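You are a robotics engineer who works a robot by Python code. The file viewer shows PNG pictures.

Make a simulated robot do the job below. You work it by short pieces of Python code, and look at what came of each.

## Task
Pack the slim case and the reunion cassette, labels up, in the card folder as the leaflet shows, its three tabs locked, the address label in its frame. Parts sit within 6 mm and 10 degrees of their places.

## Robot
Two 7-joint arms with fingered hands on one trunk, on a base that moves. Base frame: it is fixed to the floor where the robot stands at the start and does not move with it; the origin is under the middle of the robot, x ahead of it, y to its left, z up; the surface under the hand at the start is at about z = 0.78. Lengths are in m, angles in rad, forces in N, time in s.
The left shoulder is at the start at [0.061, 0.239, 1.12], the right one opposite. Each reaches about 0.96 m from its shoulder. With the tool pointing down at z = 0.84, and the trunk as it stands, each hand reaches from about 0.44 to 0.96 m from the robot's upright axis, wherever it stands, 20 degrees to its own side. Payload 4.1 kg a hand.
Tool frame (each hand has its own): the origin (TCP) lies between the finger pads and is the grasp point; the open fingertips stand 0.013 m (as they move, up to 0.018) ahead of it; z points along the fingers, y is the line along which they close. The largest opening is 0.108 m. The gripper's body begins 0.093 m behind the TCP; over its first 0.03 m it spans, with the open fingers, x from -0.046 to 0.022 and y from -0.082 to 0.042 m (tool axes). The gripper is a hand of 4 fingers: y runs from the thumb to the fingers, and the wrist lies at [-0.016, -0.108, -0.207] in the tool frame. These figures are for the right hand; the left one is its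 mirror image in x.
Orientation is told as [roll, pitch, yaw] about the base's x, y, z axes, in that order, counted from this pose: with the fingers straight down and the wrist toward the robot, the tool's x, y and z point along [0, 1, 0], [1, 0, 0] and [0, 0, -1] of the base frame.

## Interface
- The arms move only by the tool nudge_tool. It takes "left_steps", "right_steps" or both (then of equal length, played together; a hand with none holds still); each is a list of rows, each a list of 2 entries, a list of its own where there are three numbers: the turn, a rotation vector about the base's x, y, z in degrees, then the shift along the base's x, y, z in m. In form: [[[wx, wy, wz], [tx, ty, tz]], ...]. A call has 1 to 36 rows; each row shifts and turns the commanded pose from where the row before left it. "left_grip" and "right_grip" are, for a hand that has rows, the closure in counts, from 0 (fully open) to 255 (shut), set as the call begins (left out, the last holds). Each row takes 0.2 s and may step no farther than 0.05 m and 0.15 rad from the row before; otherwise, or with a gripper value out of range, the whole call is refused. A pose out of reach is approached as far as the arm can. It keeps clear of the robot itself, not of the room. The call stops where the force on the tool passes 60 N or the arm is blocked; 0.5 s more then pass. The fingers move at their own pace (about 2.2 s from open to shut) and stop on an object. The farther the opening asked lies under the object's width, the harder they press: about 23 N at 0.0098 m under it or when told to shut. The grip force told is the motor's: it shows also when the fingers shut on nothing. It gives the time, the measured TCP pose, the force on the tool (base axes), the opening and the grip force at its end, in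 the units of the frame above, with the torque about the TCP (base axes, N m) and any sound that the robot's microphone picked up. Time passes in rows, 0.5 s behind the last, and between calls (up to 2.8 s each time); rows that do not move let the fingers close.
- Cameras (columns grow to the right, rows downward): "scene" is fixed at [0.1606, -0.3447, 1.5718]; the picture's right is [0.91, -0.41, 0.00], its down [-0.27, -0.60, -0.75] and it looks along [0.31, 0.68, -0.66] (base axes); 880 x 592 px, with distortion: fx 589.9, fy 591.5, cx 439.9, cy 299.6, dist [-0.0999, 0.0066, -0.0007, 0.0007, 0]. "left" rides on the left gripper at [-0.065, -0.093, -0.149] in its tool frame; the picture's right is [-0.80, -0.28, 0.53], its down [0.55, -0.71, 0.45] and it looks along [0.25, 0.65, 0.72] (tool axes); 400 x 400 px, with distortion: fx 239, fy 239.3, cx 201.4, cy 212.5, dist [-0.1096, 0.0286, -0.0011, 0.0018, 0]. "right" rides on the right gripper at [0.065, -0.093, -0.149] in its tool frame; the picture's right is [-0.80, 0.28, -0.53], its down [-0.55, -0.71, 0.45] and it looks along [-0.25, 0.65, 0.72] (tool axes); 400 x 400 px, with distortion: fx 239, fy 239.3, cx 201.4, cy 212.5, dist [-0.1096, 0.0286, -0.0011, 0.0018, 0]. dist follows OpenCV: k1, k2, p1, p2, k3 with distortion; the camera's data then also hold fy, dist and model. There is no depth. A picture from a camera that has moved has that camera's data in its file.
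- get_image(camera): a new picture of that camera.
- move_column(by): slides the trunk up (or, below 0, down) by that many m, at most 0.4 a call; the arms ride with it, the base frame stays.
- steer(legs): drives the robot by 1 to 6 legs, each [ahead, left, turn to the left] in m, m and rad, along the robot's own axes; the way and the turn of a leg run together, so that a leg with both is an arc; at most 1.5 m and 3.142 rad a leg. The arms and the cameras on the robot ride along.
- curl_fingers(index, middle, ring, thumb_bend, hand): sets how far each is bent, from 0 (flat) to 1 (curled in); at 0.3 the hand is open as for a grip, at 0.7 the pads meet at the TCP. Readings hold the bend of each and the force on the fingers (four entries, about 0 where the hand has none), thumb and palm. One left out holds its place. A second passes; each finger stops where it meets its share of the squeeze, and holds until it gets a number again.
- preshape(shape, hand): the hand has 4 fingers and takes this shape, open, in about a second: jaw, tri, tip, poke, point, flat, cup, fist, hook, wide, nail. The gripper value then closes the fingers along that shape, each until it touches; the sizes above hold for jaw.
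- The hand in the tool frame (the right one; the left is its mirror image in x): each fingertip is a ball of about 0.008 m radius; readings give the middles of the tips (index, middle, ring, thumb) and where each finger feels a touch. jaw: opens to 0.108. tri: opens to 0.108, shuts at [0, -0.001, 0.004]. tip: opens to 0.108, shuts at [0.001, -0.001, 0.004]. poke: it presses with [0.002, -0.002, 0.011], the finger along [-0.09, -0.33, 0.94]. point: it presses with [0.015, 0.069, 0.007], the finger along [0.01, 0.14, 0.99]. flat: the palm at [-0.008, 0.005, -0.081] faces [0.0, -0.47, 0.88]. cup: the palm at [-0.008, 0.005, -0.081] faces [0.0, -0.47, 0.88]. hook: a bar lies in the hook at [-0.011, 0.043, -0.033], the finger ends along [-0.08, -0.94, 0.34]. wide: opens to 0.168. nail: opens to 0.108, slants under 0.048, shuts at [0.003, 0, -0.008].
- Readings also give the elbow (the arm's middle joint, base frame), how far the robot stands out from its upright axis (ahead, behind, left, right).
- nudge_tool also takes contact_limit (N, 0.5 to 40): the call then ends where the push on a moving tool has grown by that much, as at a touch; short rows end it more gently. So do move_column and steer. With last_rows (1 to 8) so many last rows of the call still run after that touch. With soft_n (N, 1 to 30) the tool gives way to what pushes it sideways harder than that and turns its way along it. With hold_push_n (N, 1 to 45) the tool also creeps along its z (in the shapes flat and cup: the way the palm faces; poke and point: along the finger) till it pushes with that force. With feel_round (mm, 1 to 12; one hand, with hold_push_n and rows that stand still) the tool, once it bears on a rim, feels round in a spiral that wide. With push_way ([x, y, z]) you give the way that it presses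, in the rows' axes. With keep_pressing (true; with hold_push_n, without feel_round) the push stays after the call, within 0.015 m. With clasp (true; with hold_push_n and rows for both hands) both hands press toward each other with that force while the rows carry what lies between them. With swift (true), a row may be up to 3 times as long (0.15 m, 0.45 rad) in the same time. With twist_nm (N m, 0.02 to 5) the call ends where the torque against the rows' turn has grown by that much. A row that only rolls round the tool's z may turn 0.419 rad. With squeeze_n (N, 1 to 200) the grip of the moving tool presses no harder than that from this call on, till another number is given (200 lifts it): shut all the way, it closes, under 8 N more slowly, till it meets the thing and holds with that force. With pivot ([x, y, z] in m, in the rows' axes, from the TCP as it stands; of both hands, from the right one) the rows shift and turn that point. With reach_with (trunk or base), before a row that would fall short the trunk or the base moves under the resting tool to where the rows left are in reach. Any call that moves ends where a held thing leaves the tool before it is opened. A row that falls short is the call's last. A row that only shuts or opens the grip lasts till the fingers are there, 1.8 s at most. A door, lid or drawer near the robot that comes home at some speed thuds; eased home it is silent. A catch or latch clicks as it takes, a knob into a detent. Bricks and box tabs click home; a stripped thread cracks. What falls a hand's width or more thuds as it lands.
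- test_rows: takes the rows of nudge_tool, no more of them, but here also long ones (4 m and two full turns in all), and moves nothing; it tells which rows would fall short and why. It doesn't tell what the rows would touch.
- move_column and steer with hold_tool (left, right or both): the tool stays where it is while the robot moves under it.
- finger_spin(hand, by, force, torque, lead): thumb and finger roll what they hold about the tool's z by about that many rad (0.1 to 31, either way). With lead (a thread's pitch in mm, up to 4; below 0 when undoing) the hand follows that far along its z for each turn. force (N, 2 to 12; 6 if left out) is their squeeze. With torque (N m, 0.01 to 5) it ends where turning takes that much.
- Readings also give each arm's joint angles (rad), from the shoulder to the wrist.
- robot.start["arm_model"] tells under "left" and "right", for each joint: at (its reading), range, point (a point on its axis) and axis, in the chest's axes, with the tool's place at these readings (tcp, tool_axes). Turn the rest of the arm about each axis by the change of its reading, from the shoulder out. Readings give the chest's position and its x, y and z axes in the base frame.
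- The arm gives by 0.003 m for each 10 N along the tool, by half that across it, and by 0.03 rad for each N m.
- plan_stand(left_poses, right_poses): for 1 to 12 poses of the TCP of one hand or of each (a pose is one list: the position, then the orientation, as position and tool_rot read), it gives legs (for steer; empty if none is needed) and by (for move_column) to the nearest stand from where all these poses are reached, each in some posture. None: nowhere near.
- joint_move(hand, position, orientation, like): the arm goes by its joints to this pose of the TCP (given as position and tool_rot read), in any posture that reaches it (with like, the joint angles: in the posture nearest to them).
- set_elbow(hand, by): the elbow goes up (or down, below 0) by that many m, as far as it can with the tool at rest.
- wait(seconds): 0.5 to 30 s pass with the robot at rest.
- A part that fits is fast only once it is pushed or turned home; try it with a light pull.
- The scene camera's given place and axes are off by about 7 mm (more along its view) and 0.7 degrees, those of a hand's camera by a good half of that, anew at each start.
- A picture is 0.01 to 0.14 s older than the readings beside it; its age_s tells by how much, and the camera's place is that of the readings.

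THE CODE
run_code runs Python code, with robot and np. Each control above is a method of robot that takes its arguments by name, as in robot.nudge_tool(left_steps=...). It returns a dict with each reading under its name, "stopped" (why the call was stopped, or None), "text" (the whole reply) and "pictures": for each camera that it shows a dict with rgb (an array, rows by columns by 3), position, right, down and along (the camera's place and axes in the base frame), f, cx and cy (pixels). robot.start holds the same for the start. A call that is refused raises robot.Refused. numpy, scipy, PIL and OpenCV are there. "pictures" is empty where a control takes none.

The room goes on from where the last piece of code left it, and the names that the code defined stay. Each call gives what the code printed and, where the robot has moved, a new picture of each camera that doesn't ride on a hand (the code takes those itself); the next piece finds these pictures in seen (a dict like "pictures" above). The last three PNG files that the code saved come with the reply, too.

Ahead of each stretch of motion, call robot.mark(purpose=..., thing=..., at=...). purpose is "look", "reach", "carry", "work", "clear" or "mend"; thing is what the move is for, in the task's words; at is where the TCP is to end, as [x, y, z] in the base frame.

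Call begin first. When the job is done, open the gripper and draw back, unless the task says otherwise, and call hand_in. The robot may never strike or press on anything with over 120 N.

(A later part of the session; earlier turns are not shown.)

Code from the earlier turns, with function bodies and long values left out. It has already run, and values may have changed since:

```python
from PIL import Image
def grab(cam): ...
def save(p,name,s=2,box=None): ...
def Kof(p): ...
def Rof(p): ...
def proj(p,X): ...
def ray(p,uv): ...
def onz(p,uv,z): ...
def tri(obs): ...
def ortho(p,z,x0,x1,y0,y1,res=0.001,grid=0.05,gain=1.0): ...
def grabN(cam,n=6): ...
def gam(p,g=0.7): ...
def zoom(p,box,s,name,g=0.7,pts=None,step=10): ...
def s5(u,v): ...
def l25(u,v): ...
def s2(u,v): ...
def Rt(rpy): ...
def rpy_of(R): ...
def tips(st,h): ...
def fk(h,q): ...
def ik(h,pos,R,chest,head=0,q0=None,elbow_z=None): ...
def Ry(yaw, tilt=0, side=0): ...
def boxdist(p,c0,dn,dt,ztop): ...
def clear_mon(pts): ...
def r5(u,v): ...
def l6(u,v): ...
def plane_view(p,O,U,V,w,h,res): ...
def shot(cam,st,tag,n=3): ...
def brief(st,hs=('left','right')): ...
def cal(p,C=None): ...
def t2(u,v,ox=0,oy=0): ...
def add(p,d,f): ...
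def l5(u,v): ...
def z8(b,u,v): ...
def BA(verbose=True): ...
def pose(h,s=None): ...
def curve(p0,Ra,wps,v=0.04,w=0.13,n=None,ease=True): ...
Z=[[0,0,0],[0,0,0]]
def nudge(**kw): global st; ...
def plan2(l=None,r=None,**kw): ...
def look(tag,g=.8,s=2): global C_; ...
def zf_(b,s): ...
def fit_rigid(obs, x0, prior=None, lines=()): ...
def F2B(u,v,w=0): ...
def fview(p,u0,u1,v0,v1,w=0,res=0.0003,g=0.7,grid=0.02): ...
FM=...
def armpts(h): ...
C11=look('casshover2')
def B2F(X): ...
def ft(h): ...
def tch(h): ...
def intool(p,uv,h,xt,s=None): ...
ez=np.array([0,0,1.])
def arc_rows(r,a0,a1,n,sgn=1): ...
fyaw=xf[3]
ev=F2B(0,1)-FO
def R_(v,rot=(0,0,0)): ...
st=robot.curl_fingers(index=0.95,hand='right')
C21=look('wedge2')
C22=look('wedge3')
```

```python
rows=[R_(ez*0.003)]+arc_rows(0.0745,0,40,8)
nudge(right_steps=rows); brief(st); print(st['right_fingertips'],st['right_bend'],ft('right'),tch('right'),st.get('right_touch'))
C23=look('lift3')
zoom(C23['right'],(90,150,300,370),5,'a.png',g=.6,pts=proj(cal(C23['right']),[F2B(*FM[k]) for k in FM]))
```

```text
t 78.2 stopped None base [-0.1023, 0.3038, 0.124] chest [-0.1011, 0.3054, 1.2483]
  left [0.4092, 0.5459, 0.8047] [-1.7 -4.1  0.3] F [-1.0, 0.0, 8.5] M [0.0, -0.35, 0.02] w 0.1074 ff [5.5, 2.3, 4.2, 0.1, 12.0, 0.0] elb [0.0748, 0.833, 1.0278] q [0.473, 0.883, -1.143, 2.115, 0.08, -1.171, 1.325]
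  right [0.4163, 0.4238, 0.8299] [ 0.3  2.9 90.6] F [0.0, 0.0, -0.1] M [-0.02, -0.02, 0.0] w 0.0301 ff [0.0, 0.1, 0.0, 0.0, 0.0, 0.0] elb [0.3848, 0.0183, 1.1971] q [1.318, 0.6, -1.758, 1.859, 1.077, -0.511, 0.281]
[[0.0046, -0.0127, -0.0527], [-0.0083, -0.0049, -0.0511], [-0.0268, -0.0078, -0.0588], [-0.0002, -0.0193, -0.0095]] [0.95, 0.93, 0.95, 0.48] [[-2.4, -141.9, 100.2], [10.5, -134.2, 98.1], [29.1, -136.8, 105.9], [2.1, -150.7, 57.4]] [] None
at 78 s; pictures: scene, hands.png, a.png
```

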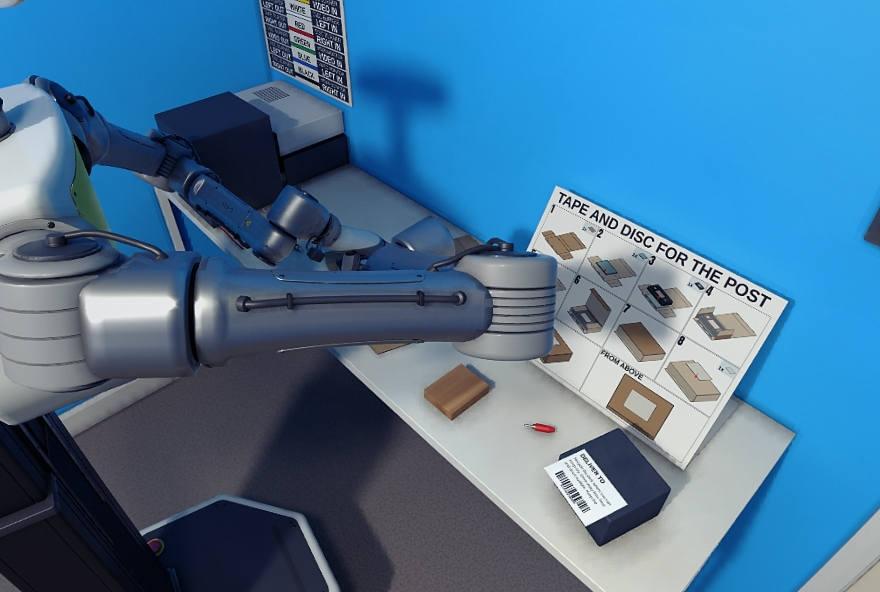

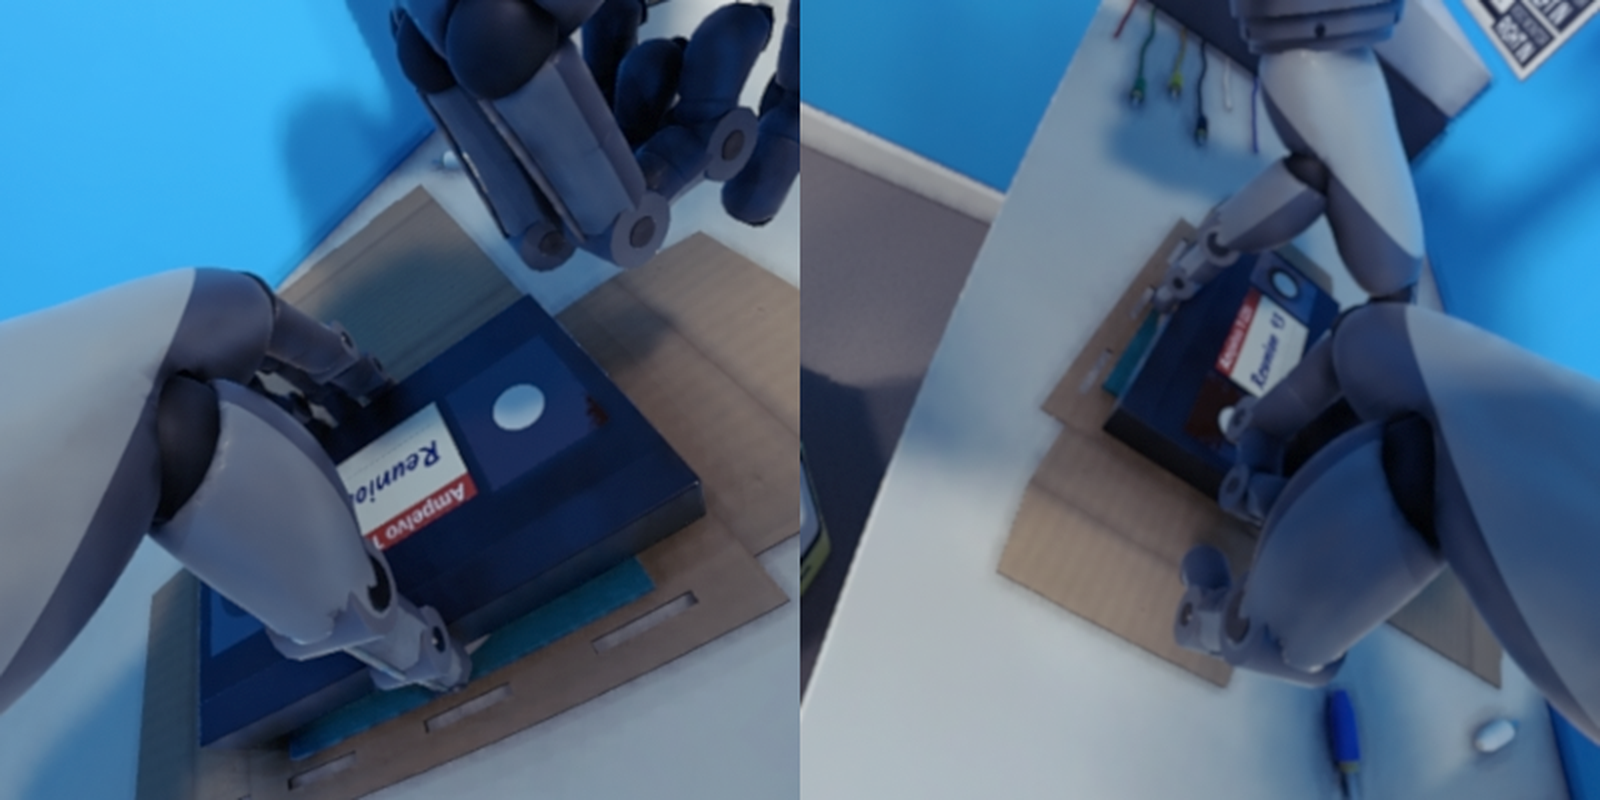

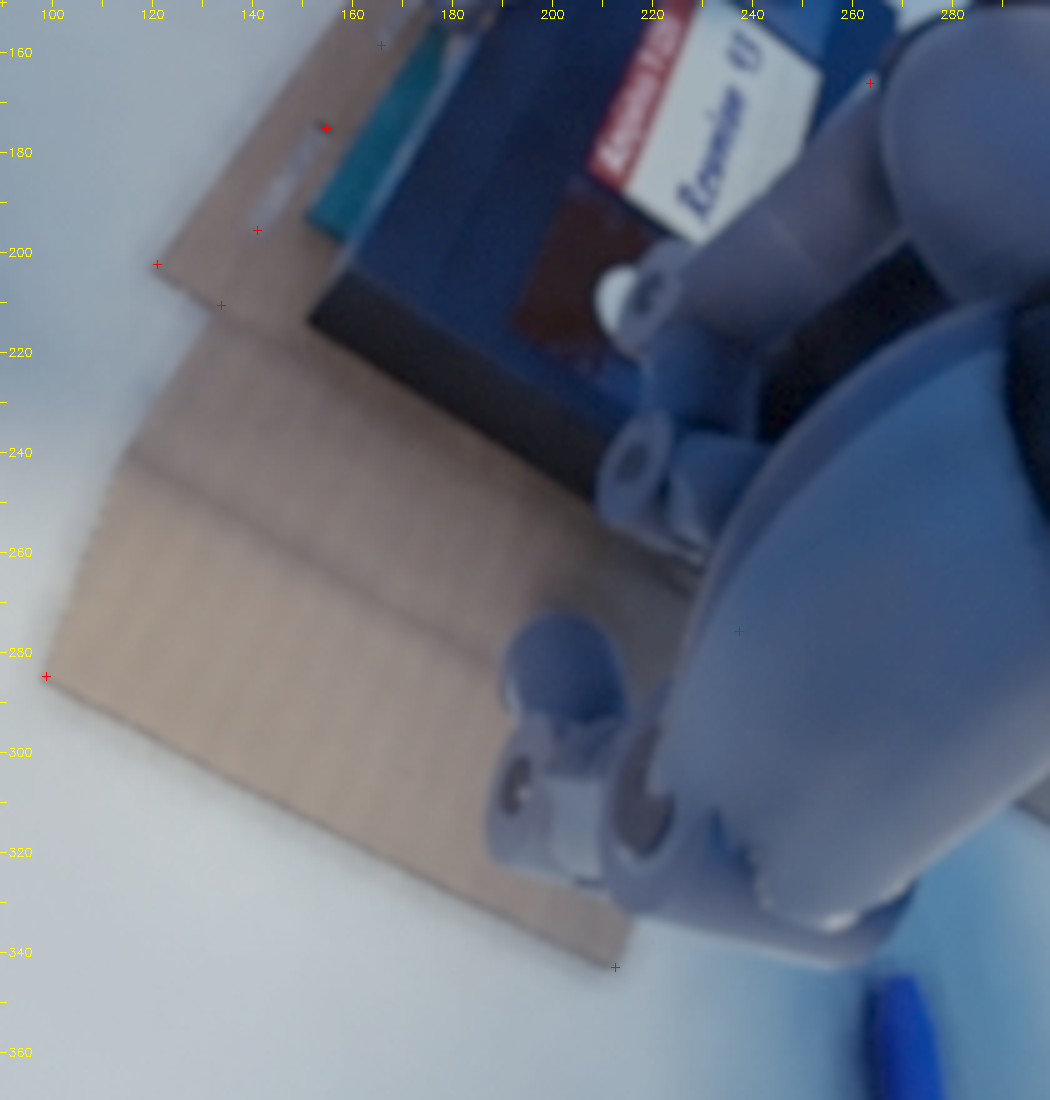

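```python
a=zoom(C23['left'],(300,80,400,160),10,None,g=.6,pts=proj(cal(C23['left']),[F2B(*FM[k]) for k in FM]+[F2B(.0645,-.1315)]))
Image.fromarray(a).save('a.png')
zoom(C23['right'],(190,310,240,360),12,'b.png',g=.6,pts=proj(cal(C23['right']),[F2B(*FM[k]) for k in FM]))
zoom(C11['left'],(240,0,350,45),12,'c.png',g=.45)
for k in ['C19','C23']:
    print(k,globals()[k]['left']['st']['left_position'])
```

```text
C19 [0.4089, 0.546, 0.8082]
C23 [0.4092, 0.5459, 0.8047]
at 78 s; pictures: a.png, b.png, c.png
```

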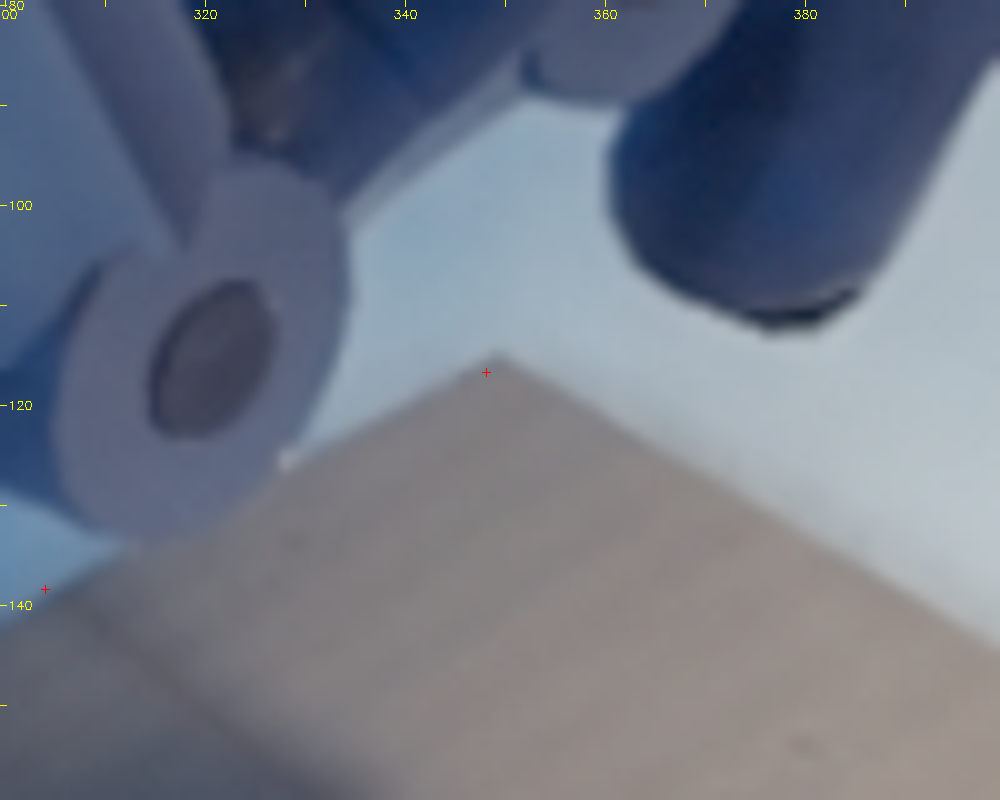

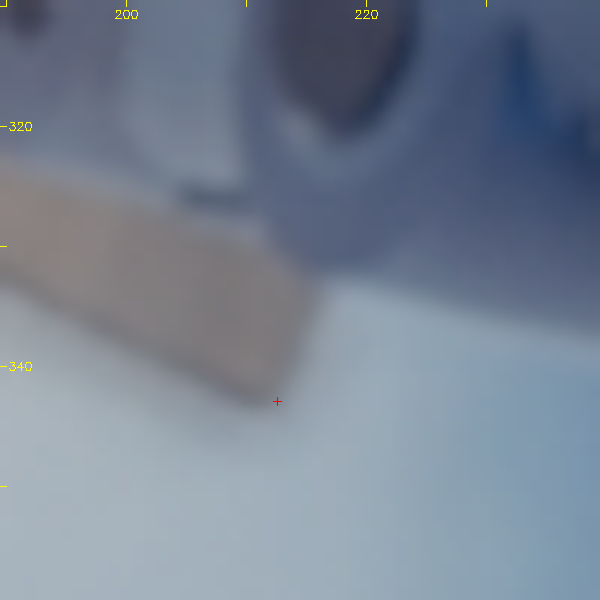

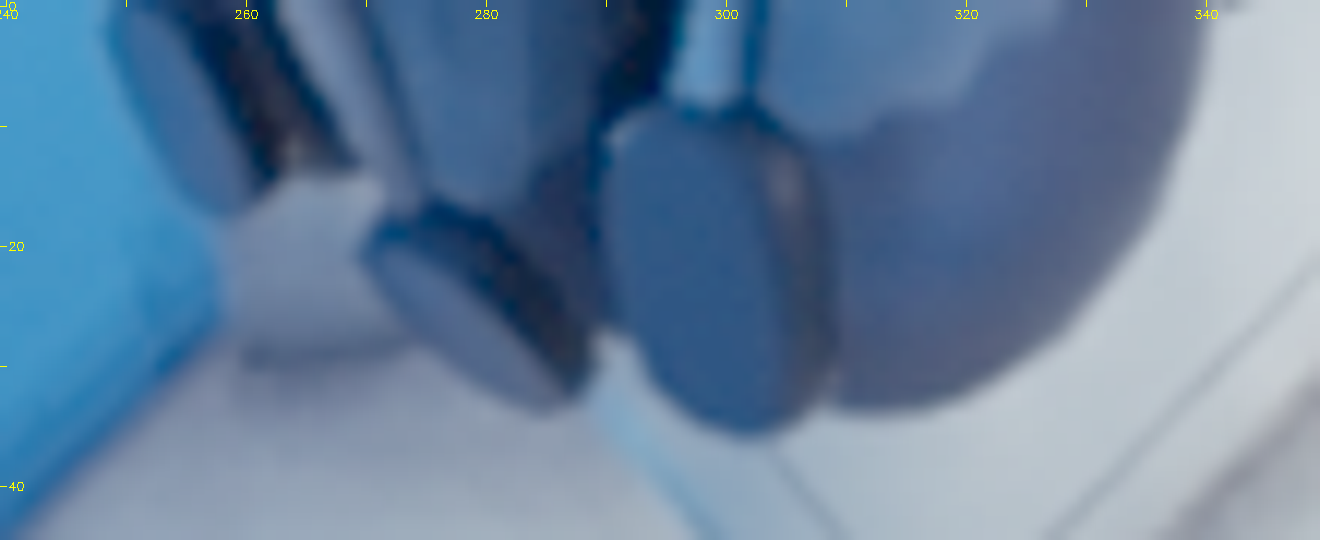

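```python
X,e=tri([(cal(C23['left']),(349.3,114.8)),(cal(C23['right']),(211.5,343.3))]);print('flap corner',(B2F(X)*1000).round(1),e)
Rw=Ry(np.degrees(fyaw)+90,-10)
th=np.array([-0.0002,-0.0193,-0.0095])
p1=F2B(0,-0.181,0.011)-Rw@th
robot.mark(purpose='mend',thing='right wing of the card folder',at=(p1-ez*0.005).tolist())
p0,Ra=pose('right')
nudge(right_steps=curve(p0,Ra,[(p1+ez*0.015,Rw),(p1,Rw)],n=5)); print(ft('right'))
nudge(right_steps=[R_(-ez*0.0015)]*7,contact_limit=2); brief(st); print(st['right_fingertips'],ft('right'),tch('right'),st.get('right_touch'))
```

```text
flap corner [[  55.  -171.8    1.9]] [array([0.6, 0.4]), array([ 0.7, -0. ])]
[[-5.1, -183.6, 56.9], [7.7, -175.5, 56.7], [26.2, -179.6, 63.8], [-0.3, -182.5, 13.2]]
t 81.5 stopped stopped in row 6 (right hand): the force on the tool changed by as much as was asked; the commanded pose now lies on the row's line, as far along as the tool got base [-0.1023, 0.3038, 0.124] chest [-0.1013, 0.3049, 1.2483]
  left [0.4092, 0.5458, 0.8048] [-1.7 -3.8  0.4] F [-1.0, 0.0, 10.7] M [0.05, -0.14, 0.0] w 0.1092 ff [5.9, 2.6, 4.6, 0.0, 13.5, 0.0] elb [0.0782, 0.8338, 1.0273] q [0.475, 0.883, -1.143, 2.115, 0.089, -1.173, 1.323]
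  right [0.4148, 0.3929, 0.7834] [-0.1 -9.9 91.3] F [-0.1, 0.3, 0.4] M [-0.02, 0.01, 0.05] w 0.0298 ff [0.0, 0.0, 0.0, 0.1, 0.4, 0.1] elb [0.3543, -0.0394, 1.1319] q [1.107, 0.695, -1.731, 1.822, 0.946, -0.253, 0.154]
[[0.0046, -0.0127, -0.0527], [-0.0083, -0.0049, -0.0511], [-0.0268, -0.0078, -0.0588], [-0.0002, -0.0193, -0.0095]] [[-4.6, -184.4, 50.1], [8.3, -176.3, 49.9], [26.8, -180.4, 57.0], [0.3, -183.4, 6.4]] [None, None, None, [-5.1, -178.3, -3.0]] [None, None, None, [0.0052, -0.0159, 0.0007]]
at 81 s; pictures: scene
```

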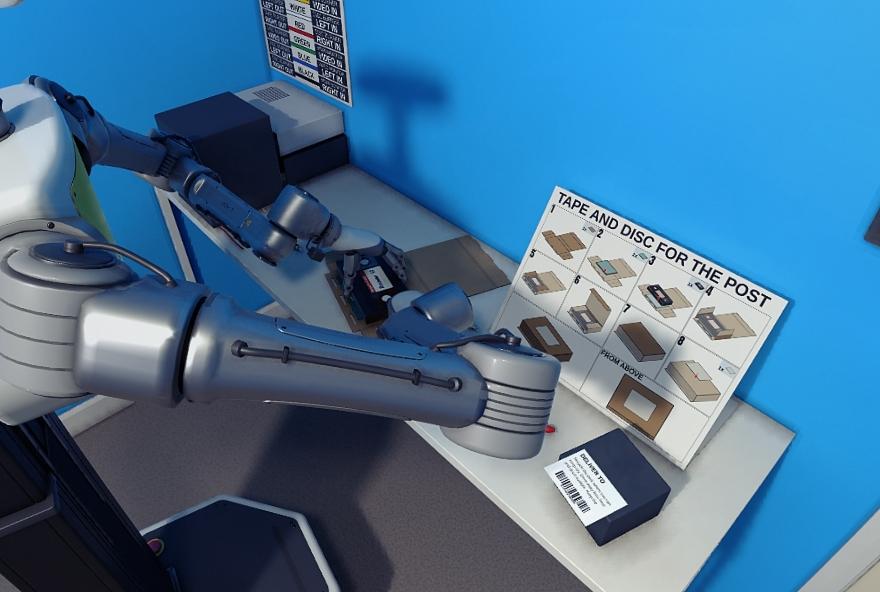

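```python
robot.mark(purpose='work',thing='right wing of the card folder',at=(np.array(st['right_position'])+ev*0.011).tolist())
nudge(right_steps=[R_(ev*0.002)]*4+[R_(ev*0.0015)]*2+[Z]*2,hold_push_n=2,push_way=[0,0,-1]); brief(st); print(st['right_mean force'],st['right_fingertips'],ft('right'),tch('right'),st.get('right_touch'))
C24=look('wedge4')
zoom(C24['right'],(110,150,280,345),6,'a.png',g=.6,pts=proj(cal(C24['right']),[F2B(*FM[k]) for k in FM]))
```

```text
t 83.6 stopped None base [-0.1023, 0.3038, 0.124] chest [-0.1005, 0.3042, 1.2481]
  left [0.4092, 0.5458, 0.8049] [-1.7 -3.8  0.4] F [-0.2, 1.5, 10.8] M [0.05, -0.15, 0.0] w 0.1092 ff [6.1, 2.6, 4.8, 0.0, 13.2, 0.0] elb [0.0782, 0.8338, 1.0273] q [0.475, 0.883, -1.143, 2.114, 0.089, -1.173, 1.323]
  right [0.4132, 0.4031, 0.7867] [-0.1 -9.7 91. ] F [-2.6, -6.2, 5.0] M [-0.07, 0.03, -0.1] w 0.0321 ff [0.1, 0.0, 0.0, 0.1, 8.7, 0.0] elb [0.3589, -0.0319, 1.1333] q [1.108, 0.674, -1.721, 1.813, 0.944, -0.271, 0.168]
[-2.49, -5.34, 4.69] [[0.0046, -0.0127, -0.0527], [-0.0083, -0.0049, -0.0511], [-0.0268, -0.0078, -0.0588], [-0.0005, -0.0231, -0.0074]] [[-6.1, -173.9, 53.5], [6.8, -165.9, 53.3], [25.3, -170.0, 60.4], [-0.9, -176.5, 7.1]] [None, None, None, [-0.4, -172.0, -2.1]] [None, None, None, [-0.001, -0.0202, 0.0024]]
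at 84 s; pictures: scene, hands.png, a.png
```

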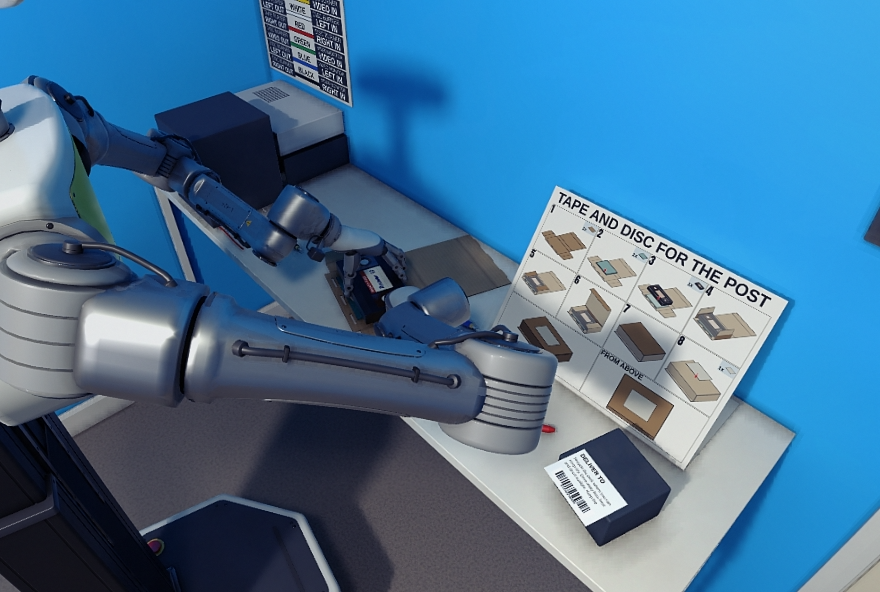

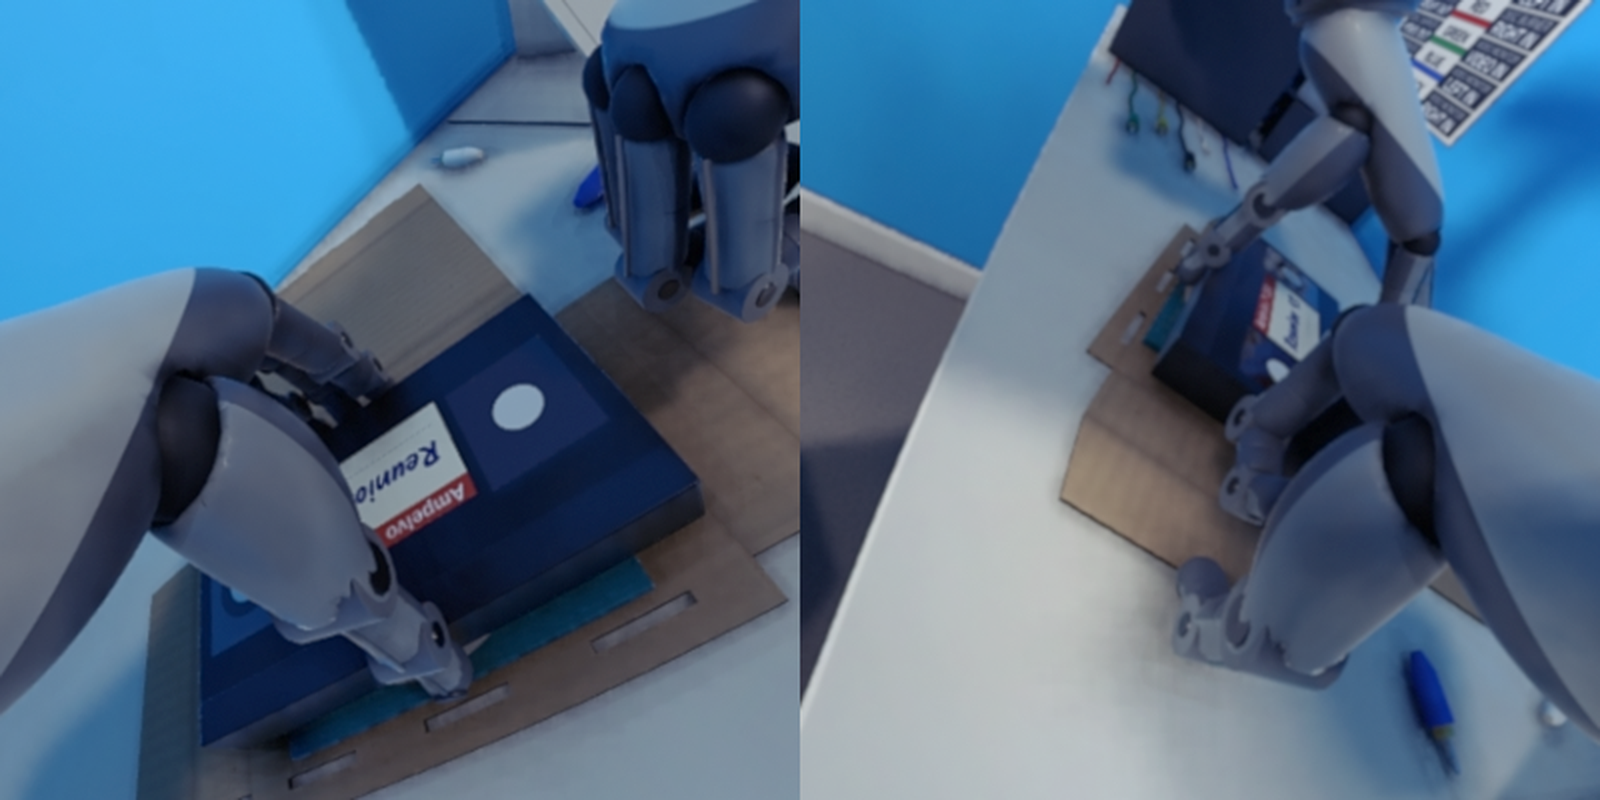

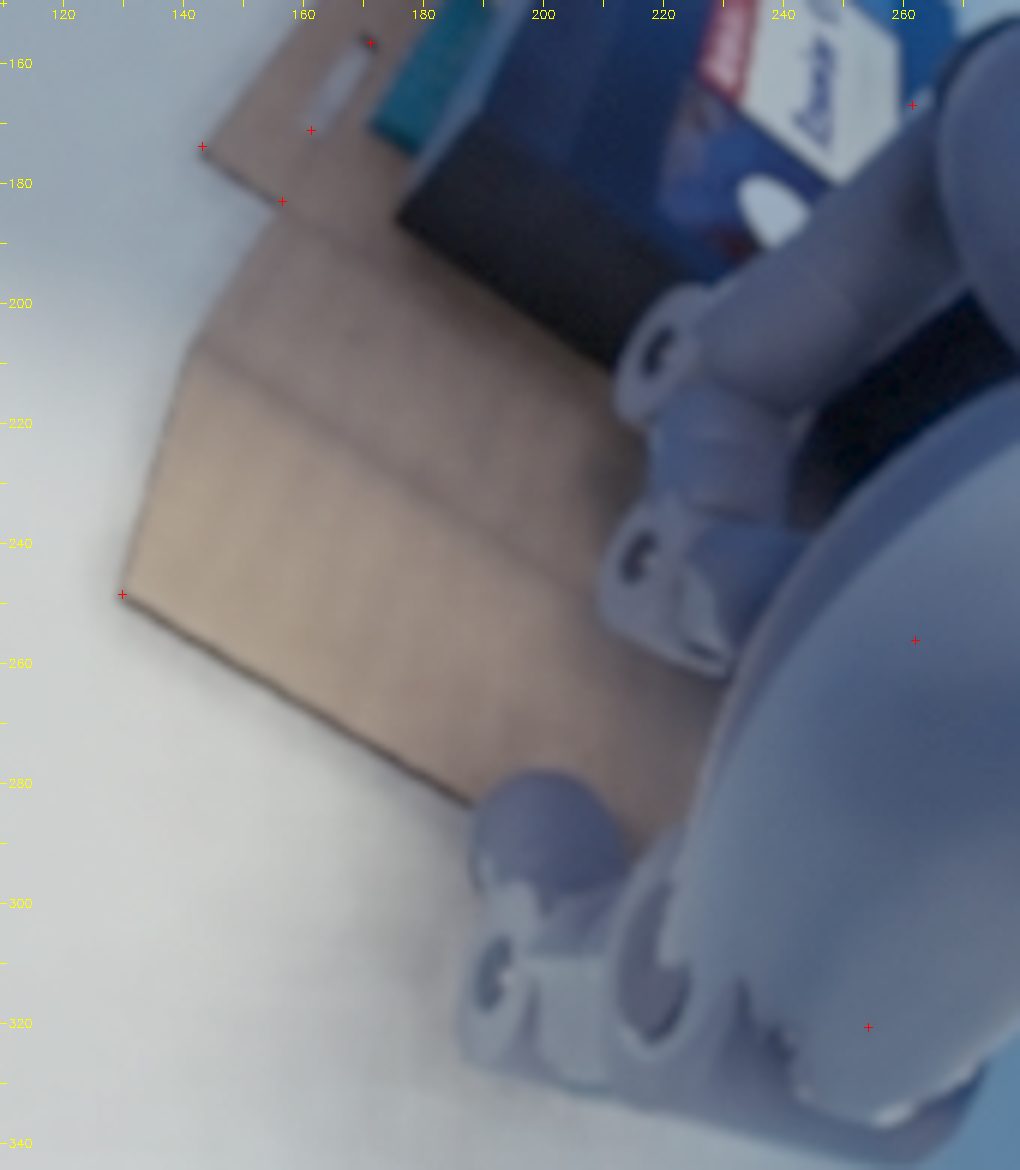

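```python
rows=[R_(ez*0.002+ev*0.0005)]+arc_rows(0.0385,0,25,4)
nudge(right_steps=rows+[Z]*2); brief(st); print(st['right_mean force'],st['right_fingertips'],st['right_bend'],ft('right'),tch('right'),st.get('right_touch'))
C25=look('lift4')
zoom(C25['right'],(90,150,300,370),5,'a.png',g=.6,pts=proj(cal(C25['right']),[F2B(*FM[k]) for k in FM]))
```

```text
t 85.5 stopped None base [-0.1023, 0.3038, 0.124] chest [-0.1005, 0.303, 1.2488]
  left [0.4093, 0.5458, 0.8048] [-1.7 -3.8  0.4] F [-1.2, 1.4, 10.0] M [0.01, -0.15, 0.03] w 0.1092 ff [5.9, 2.6, 4.6, 0.0, 13.5, 0.0] elb [0.0782, 0.8338, 1.0273] q [0.475, 0.883, -1.143, 2.114, 0.089, -1.173, 1.323]
  right [0.4153, 0.4068, 0.8013] [ 0.2 -9.5 91. ] F [-1.0, -4.9, 0.1] M [-0.03, 0.03, -0.02] w 0.0338 ff [0.1, 0.0, 0.1, 0.1, 4.1, 0.0] elb [0.363, -0.0306, 1.139] q [1.133, 0.682, -1.71, 1.841, 0.955, -0.293, 0.185]
[-1.06, -4.01, -0.28] [[0.0046, -0.0127, -0.0527], [-0.0083, -0.0049, -0.0511], [-0.0268, -0.0078, -0.0588], [-0.0009, -0.0261, -0.0057]] [0.95, 0.93, 0.95, 0.34] [[-3.7, -170.1, 68.2], [9.2, -162.1, 67.9], [27.7, -166.1, 74.9], [1.7, -175.5, 19.6]] [None, None, None, [6.3, -170.5, 12.9]] [None, None, None, [-0.0056, -0.0222, 0.0018]]
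at 85 s; pictures: scene, hands.png, a.png
```

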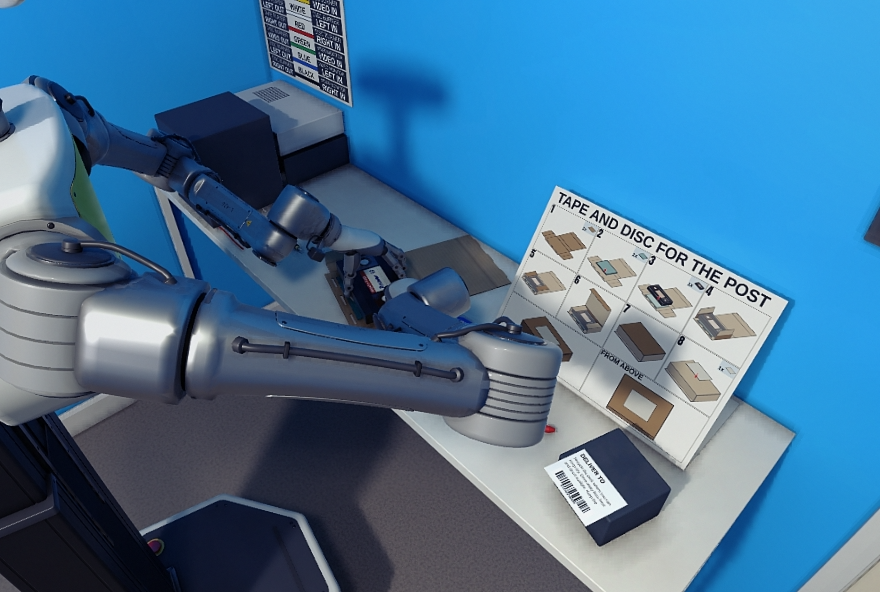

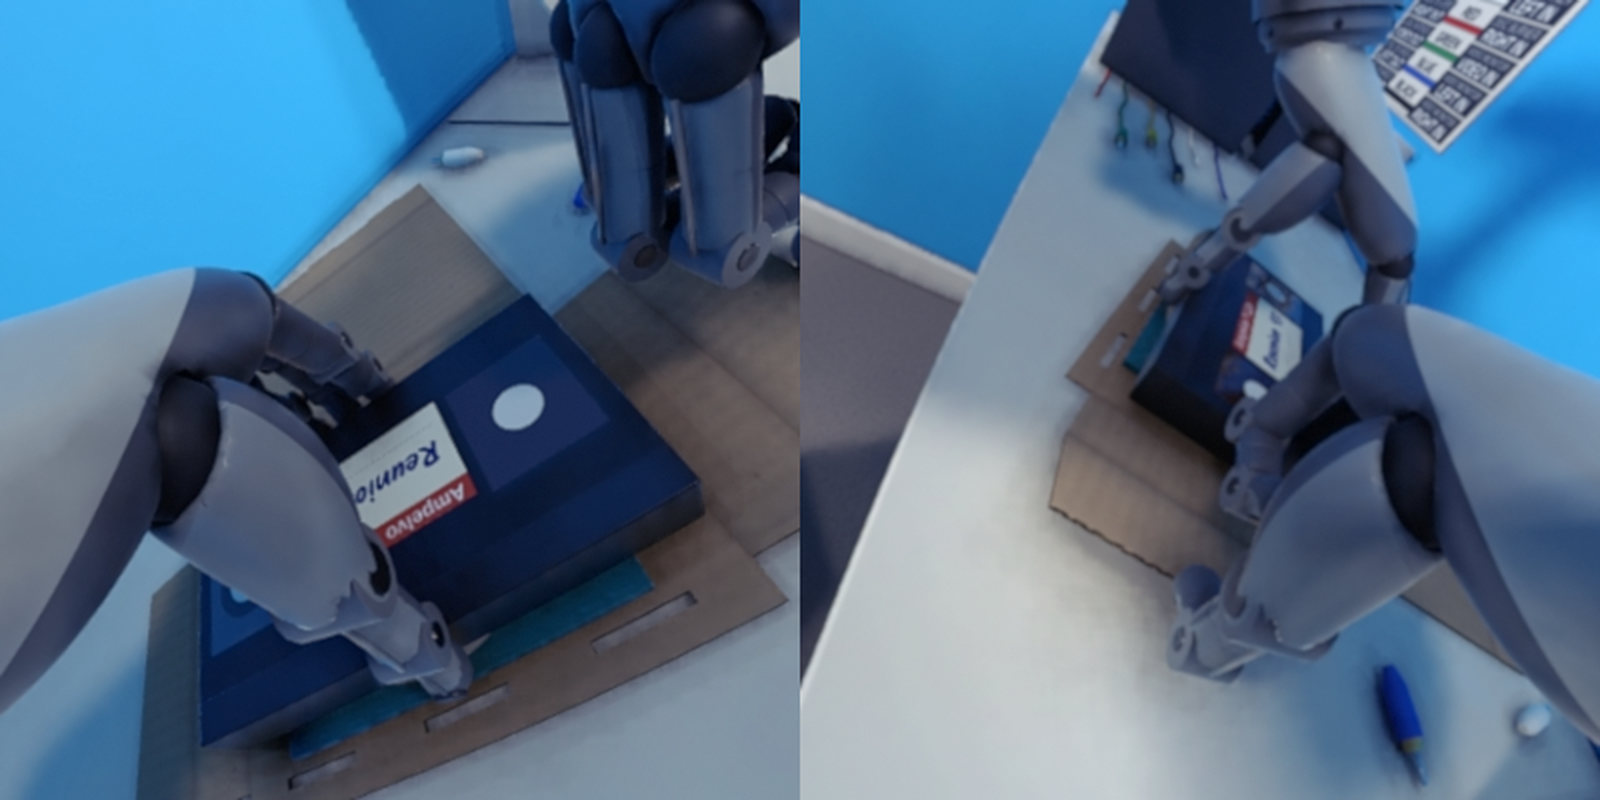

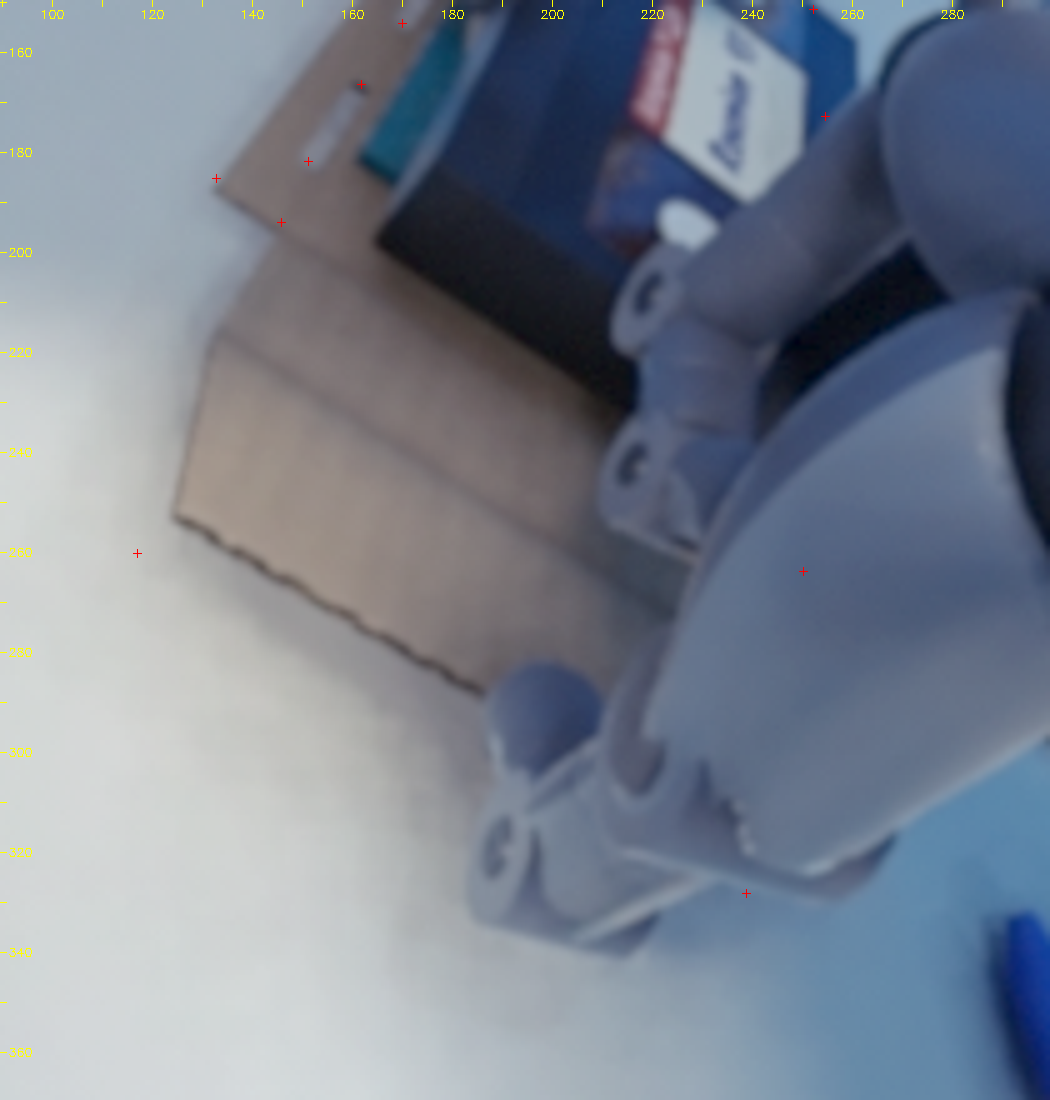

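```python
rows=arc_rows(0.0745,11,23,4)
for r in rows: r[1]=(np.array(r[1])+ev*0.0008).tolist()
nudge(right_steps=rows+[Z]*2); brief(st); print(st['right_mean force'],st['right_fingertips'],st['right_bend'],ft('right'),tch('right'),st.get('right_touch'))
C26=look('lift5')
zoom(C26['right'],(90,150,300,370),5,'a.png',g=.6,pts=proj(cal(C26['right']),[F2B(*FM[k]) for k in FM]))
```

```text
t 87.2 stopped None base [-0.1023, 0.3039, 0.124] chest [-0.1009, 0.3055, 1.2481]
  left [0.4093, 0.5459, 0.8048] [-1.7 -3.8  0.4] F [-0.7, 0.2, 10.5] M [0.05, -0.16, 0.01] w 0.1092 ff [6.1, 2.5, 4.6, 0.0, 13.3, 0.0] elb [0.0782, 0.8338, 1.0273] q [0.475, 0.881, -1.143, 2.115, 0.087, -1.175, 1.323]
  right [0.414, 0.4165, 0.8178] [ 0.1 -9.6 91.2] F [0.4, -0.1, -0.3] M [0.01, -0.01, 0.01] w 0.032 ff [0.0, 0.0, 0.0, 0.1, 0.0, 0.1] elb [0.365, -0.0292, 1.1516] q [1.154, 0.681, -1.695, 1.862, 0.958, -0.316, 0.206]
[0.11, -0.01, 0.32] [[0.0046, -0.0127, -0.0527], [-0.0083, -0.0049, -0.0511], [-0.0268, -0.0078, -0.0588], [-0.0004, -0.0218, -0.007]] [0.95, 0.93, 0.95, 0.48] [[-4.9, -160.5, 84.7], [7.9, -152.4, 84.4], [26.5, -156.5, 91.5], [0.0, -161.8, 38.1]] [] None
at 87 s; pictures: scene, hands.png, a.png
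```

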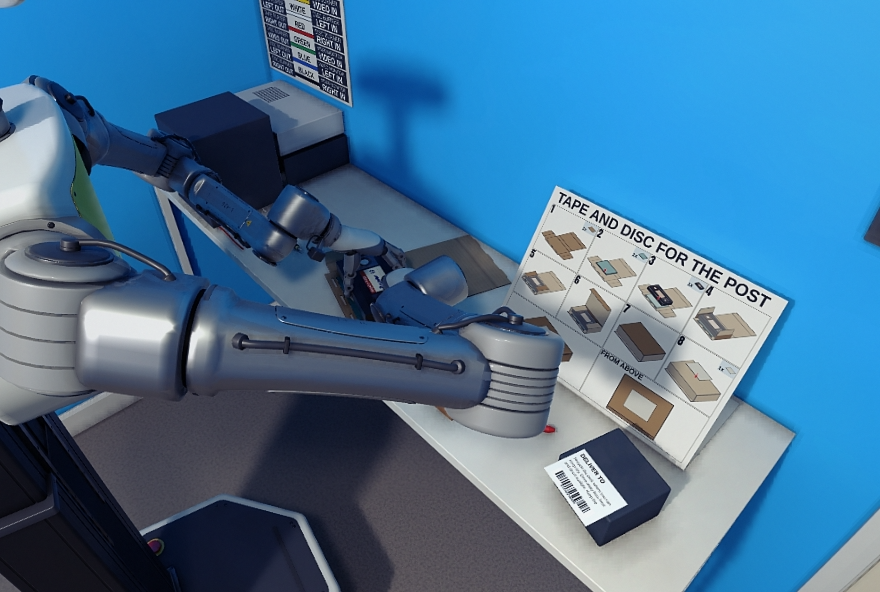

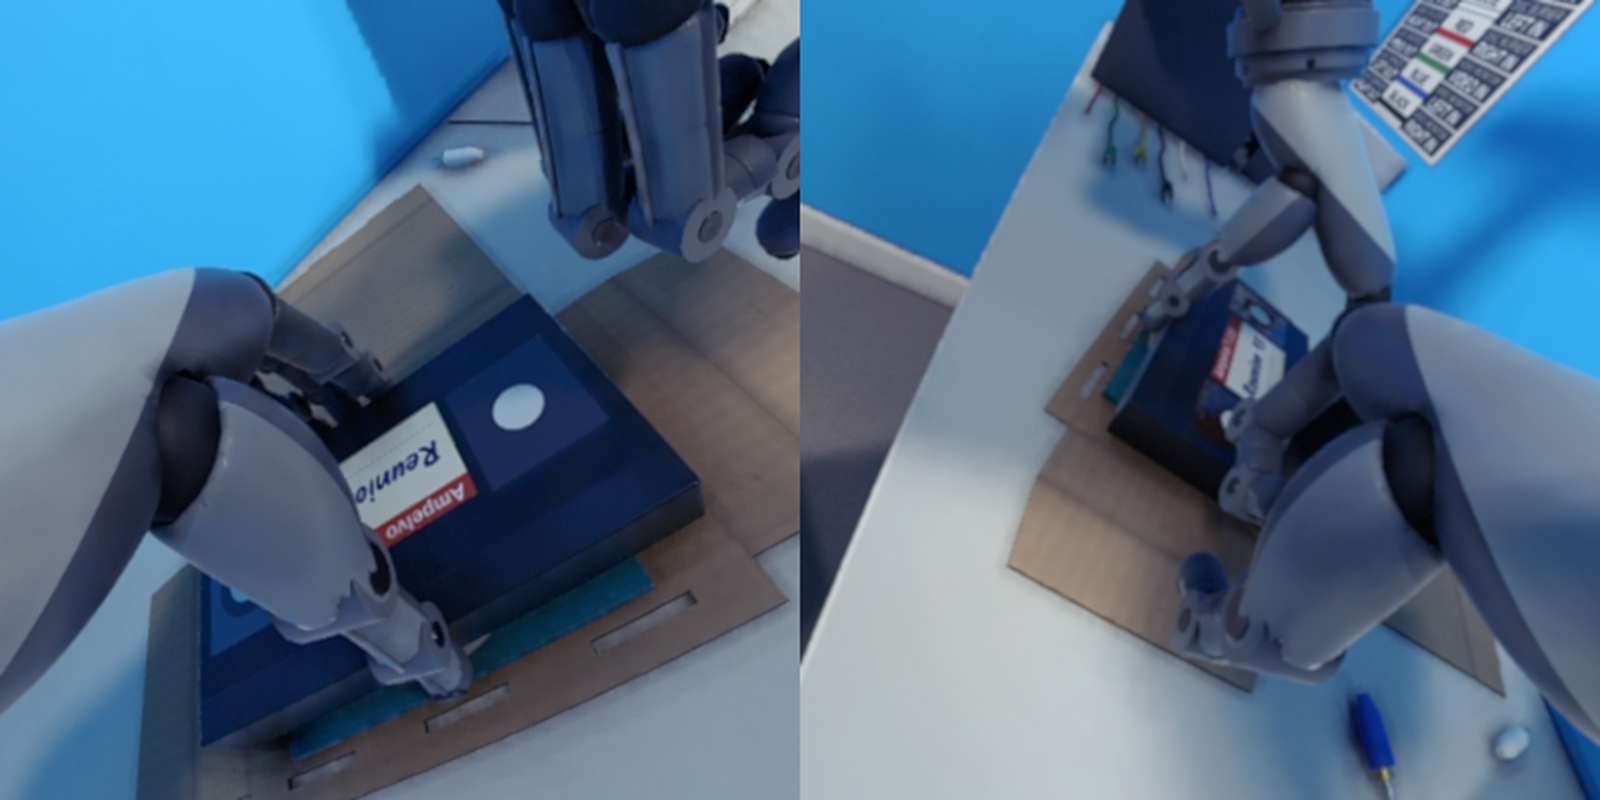

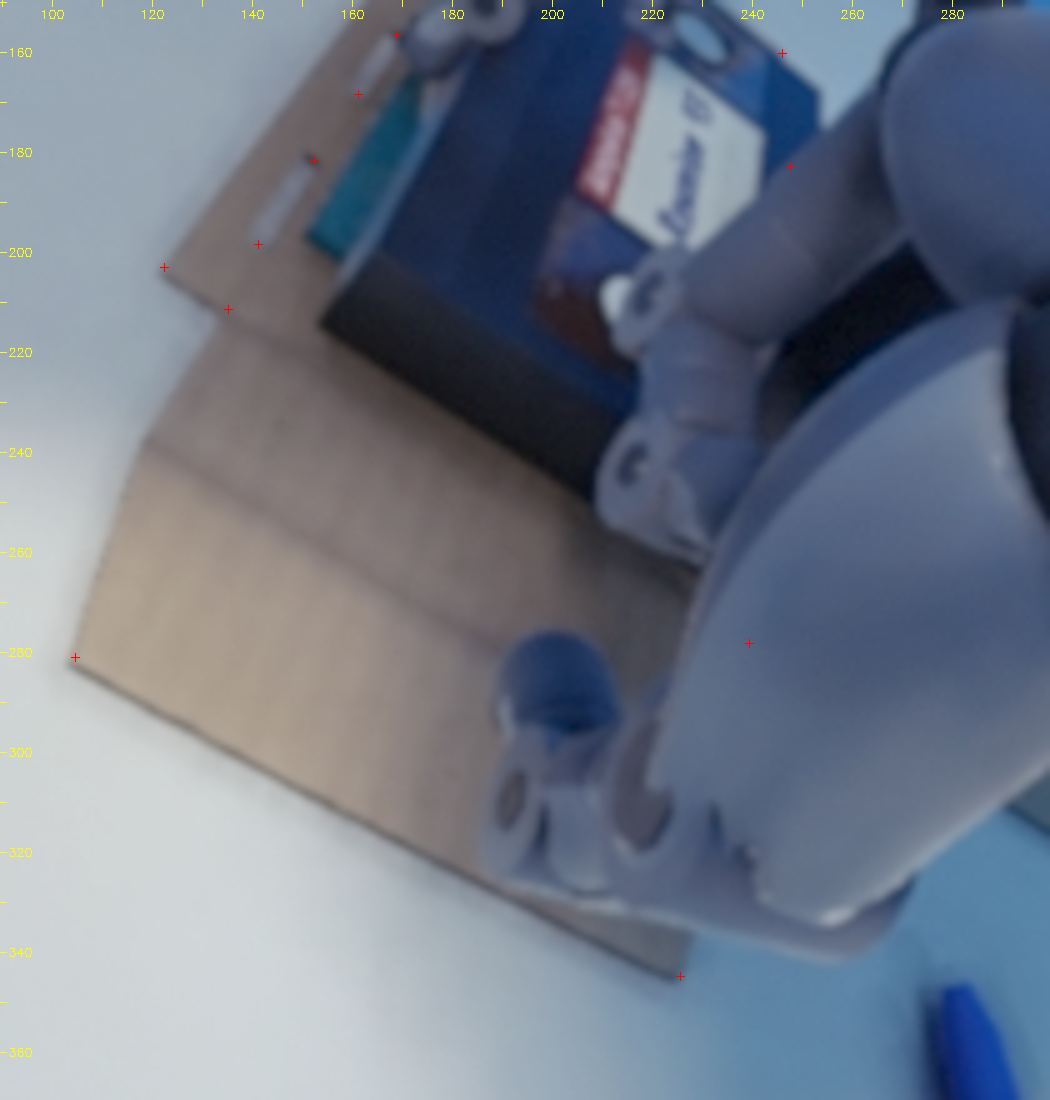

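```python
fy=np.degrees(fyaw)
Ra_=Ry(fy-6.5,-1)
Tc=np.array([-0.0005,-0.025,-0.0068])
p1=F2B(-0.022,-0.183,0.024)-Ra_@Tc
robot.mark(purpose='mend',thing='right wing of the card folder',at=(p1-ez*0.017).tolist())
p0,Ra=pose('right')
pl=plan2(r=[((p0+p1)/2+[0,-0.012,0.012],Ry(45,-5)),(p1,Ra_)])
print(len(pl['right_steps']),robot.test_rows(**pl)['text'])
nudge(**pl,right_grip=182,squeeze_n=25); brief(st); print(st['right_shape'],st['right_fingertips'],st['right_bend'],ft('right'))
C27=look('parallel')
```

```text
15 every row is in reach
right fingertips at the last pose, as now bent (base frame): [[0.404, 0.377, 0.853], [0.412, 0.363, 0.852], [0.406, 0.345, 0.86], [0.396, 0.373, 0.807]]
t 90.7 stopped None base [-0.1023, 0.3038, 0.124] chest [-0.1018, 0.3049, 1.2475]
  left [0.4093, 0.5459, 0.8045] [-1.7 -3.6  0.3] F [-0.4, -0.1, 9.8] M [0.02, -0.06, 0.0] w 0.1092 ff [6.1, 2.1, 5.1, 0.0, 13.2, 0.1] elb [0.0781, 0.8339, 1.0269] q [0.476, 0.881, -1.143, 2.114, 0.093, -1.175, 1.321]
  right [0.4179, 0.3719, 0.8016] [-0.3 -1.4 -5.4] F [0.4, 0.8, -0.5] M [0.01, -0.01, 0.02] w 0.0309 ff [0.0, 0.1, 0.0, 0.1, 0.0, 0.1] elb [0.2197, 0.0491, 0.931] q [0.541, 0.271, -1.168, 1.855, -0.082, -1.744, 1.496]
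nail [[0.0008, 0.0236, -0.0088], [-0.0083, -0.0049, -0.0511], [-0.0273, -0.0083, -0.0609], [0.0004, -0.0238, -0.0091]] [0.66, 0.93, 0.95, 0.29] [[26.1, -185.5, 28.0], [-4.3, -191.1, 69.6], [-10.0, -209.6, 79.4], [-21.1, -180.7, 27.1]]
at 91 s; pictures: scene, hands.png
```

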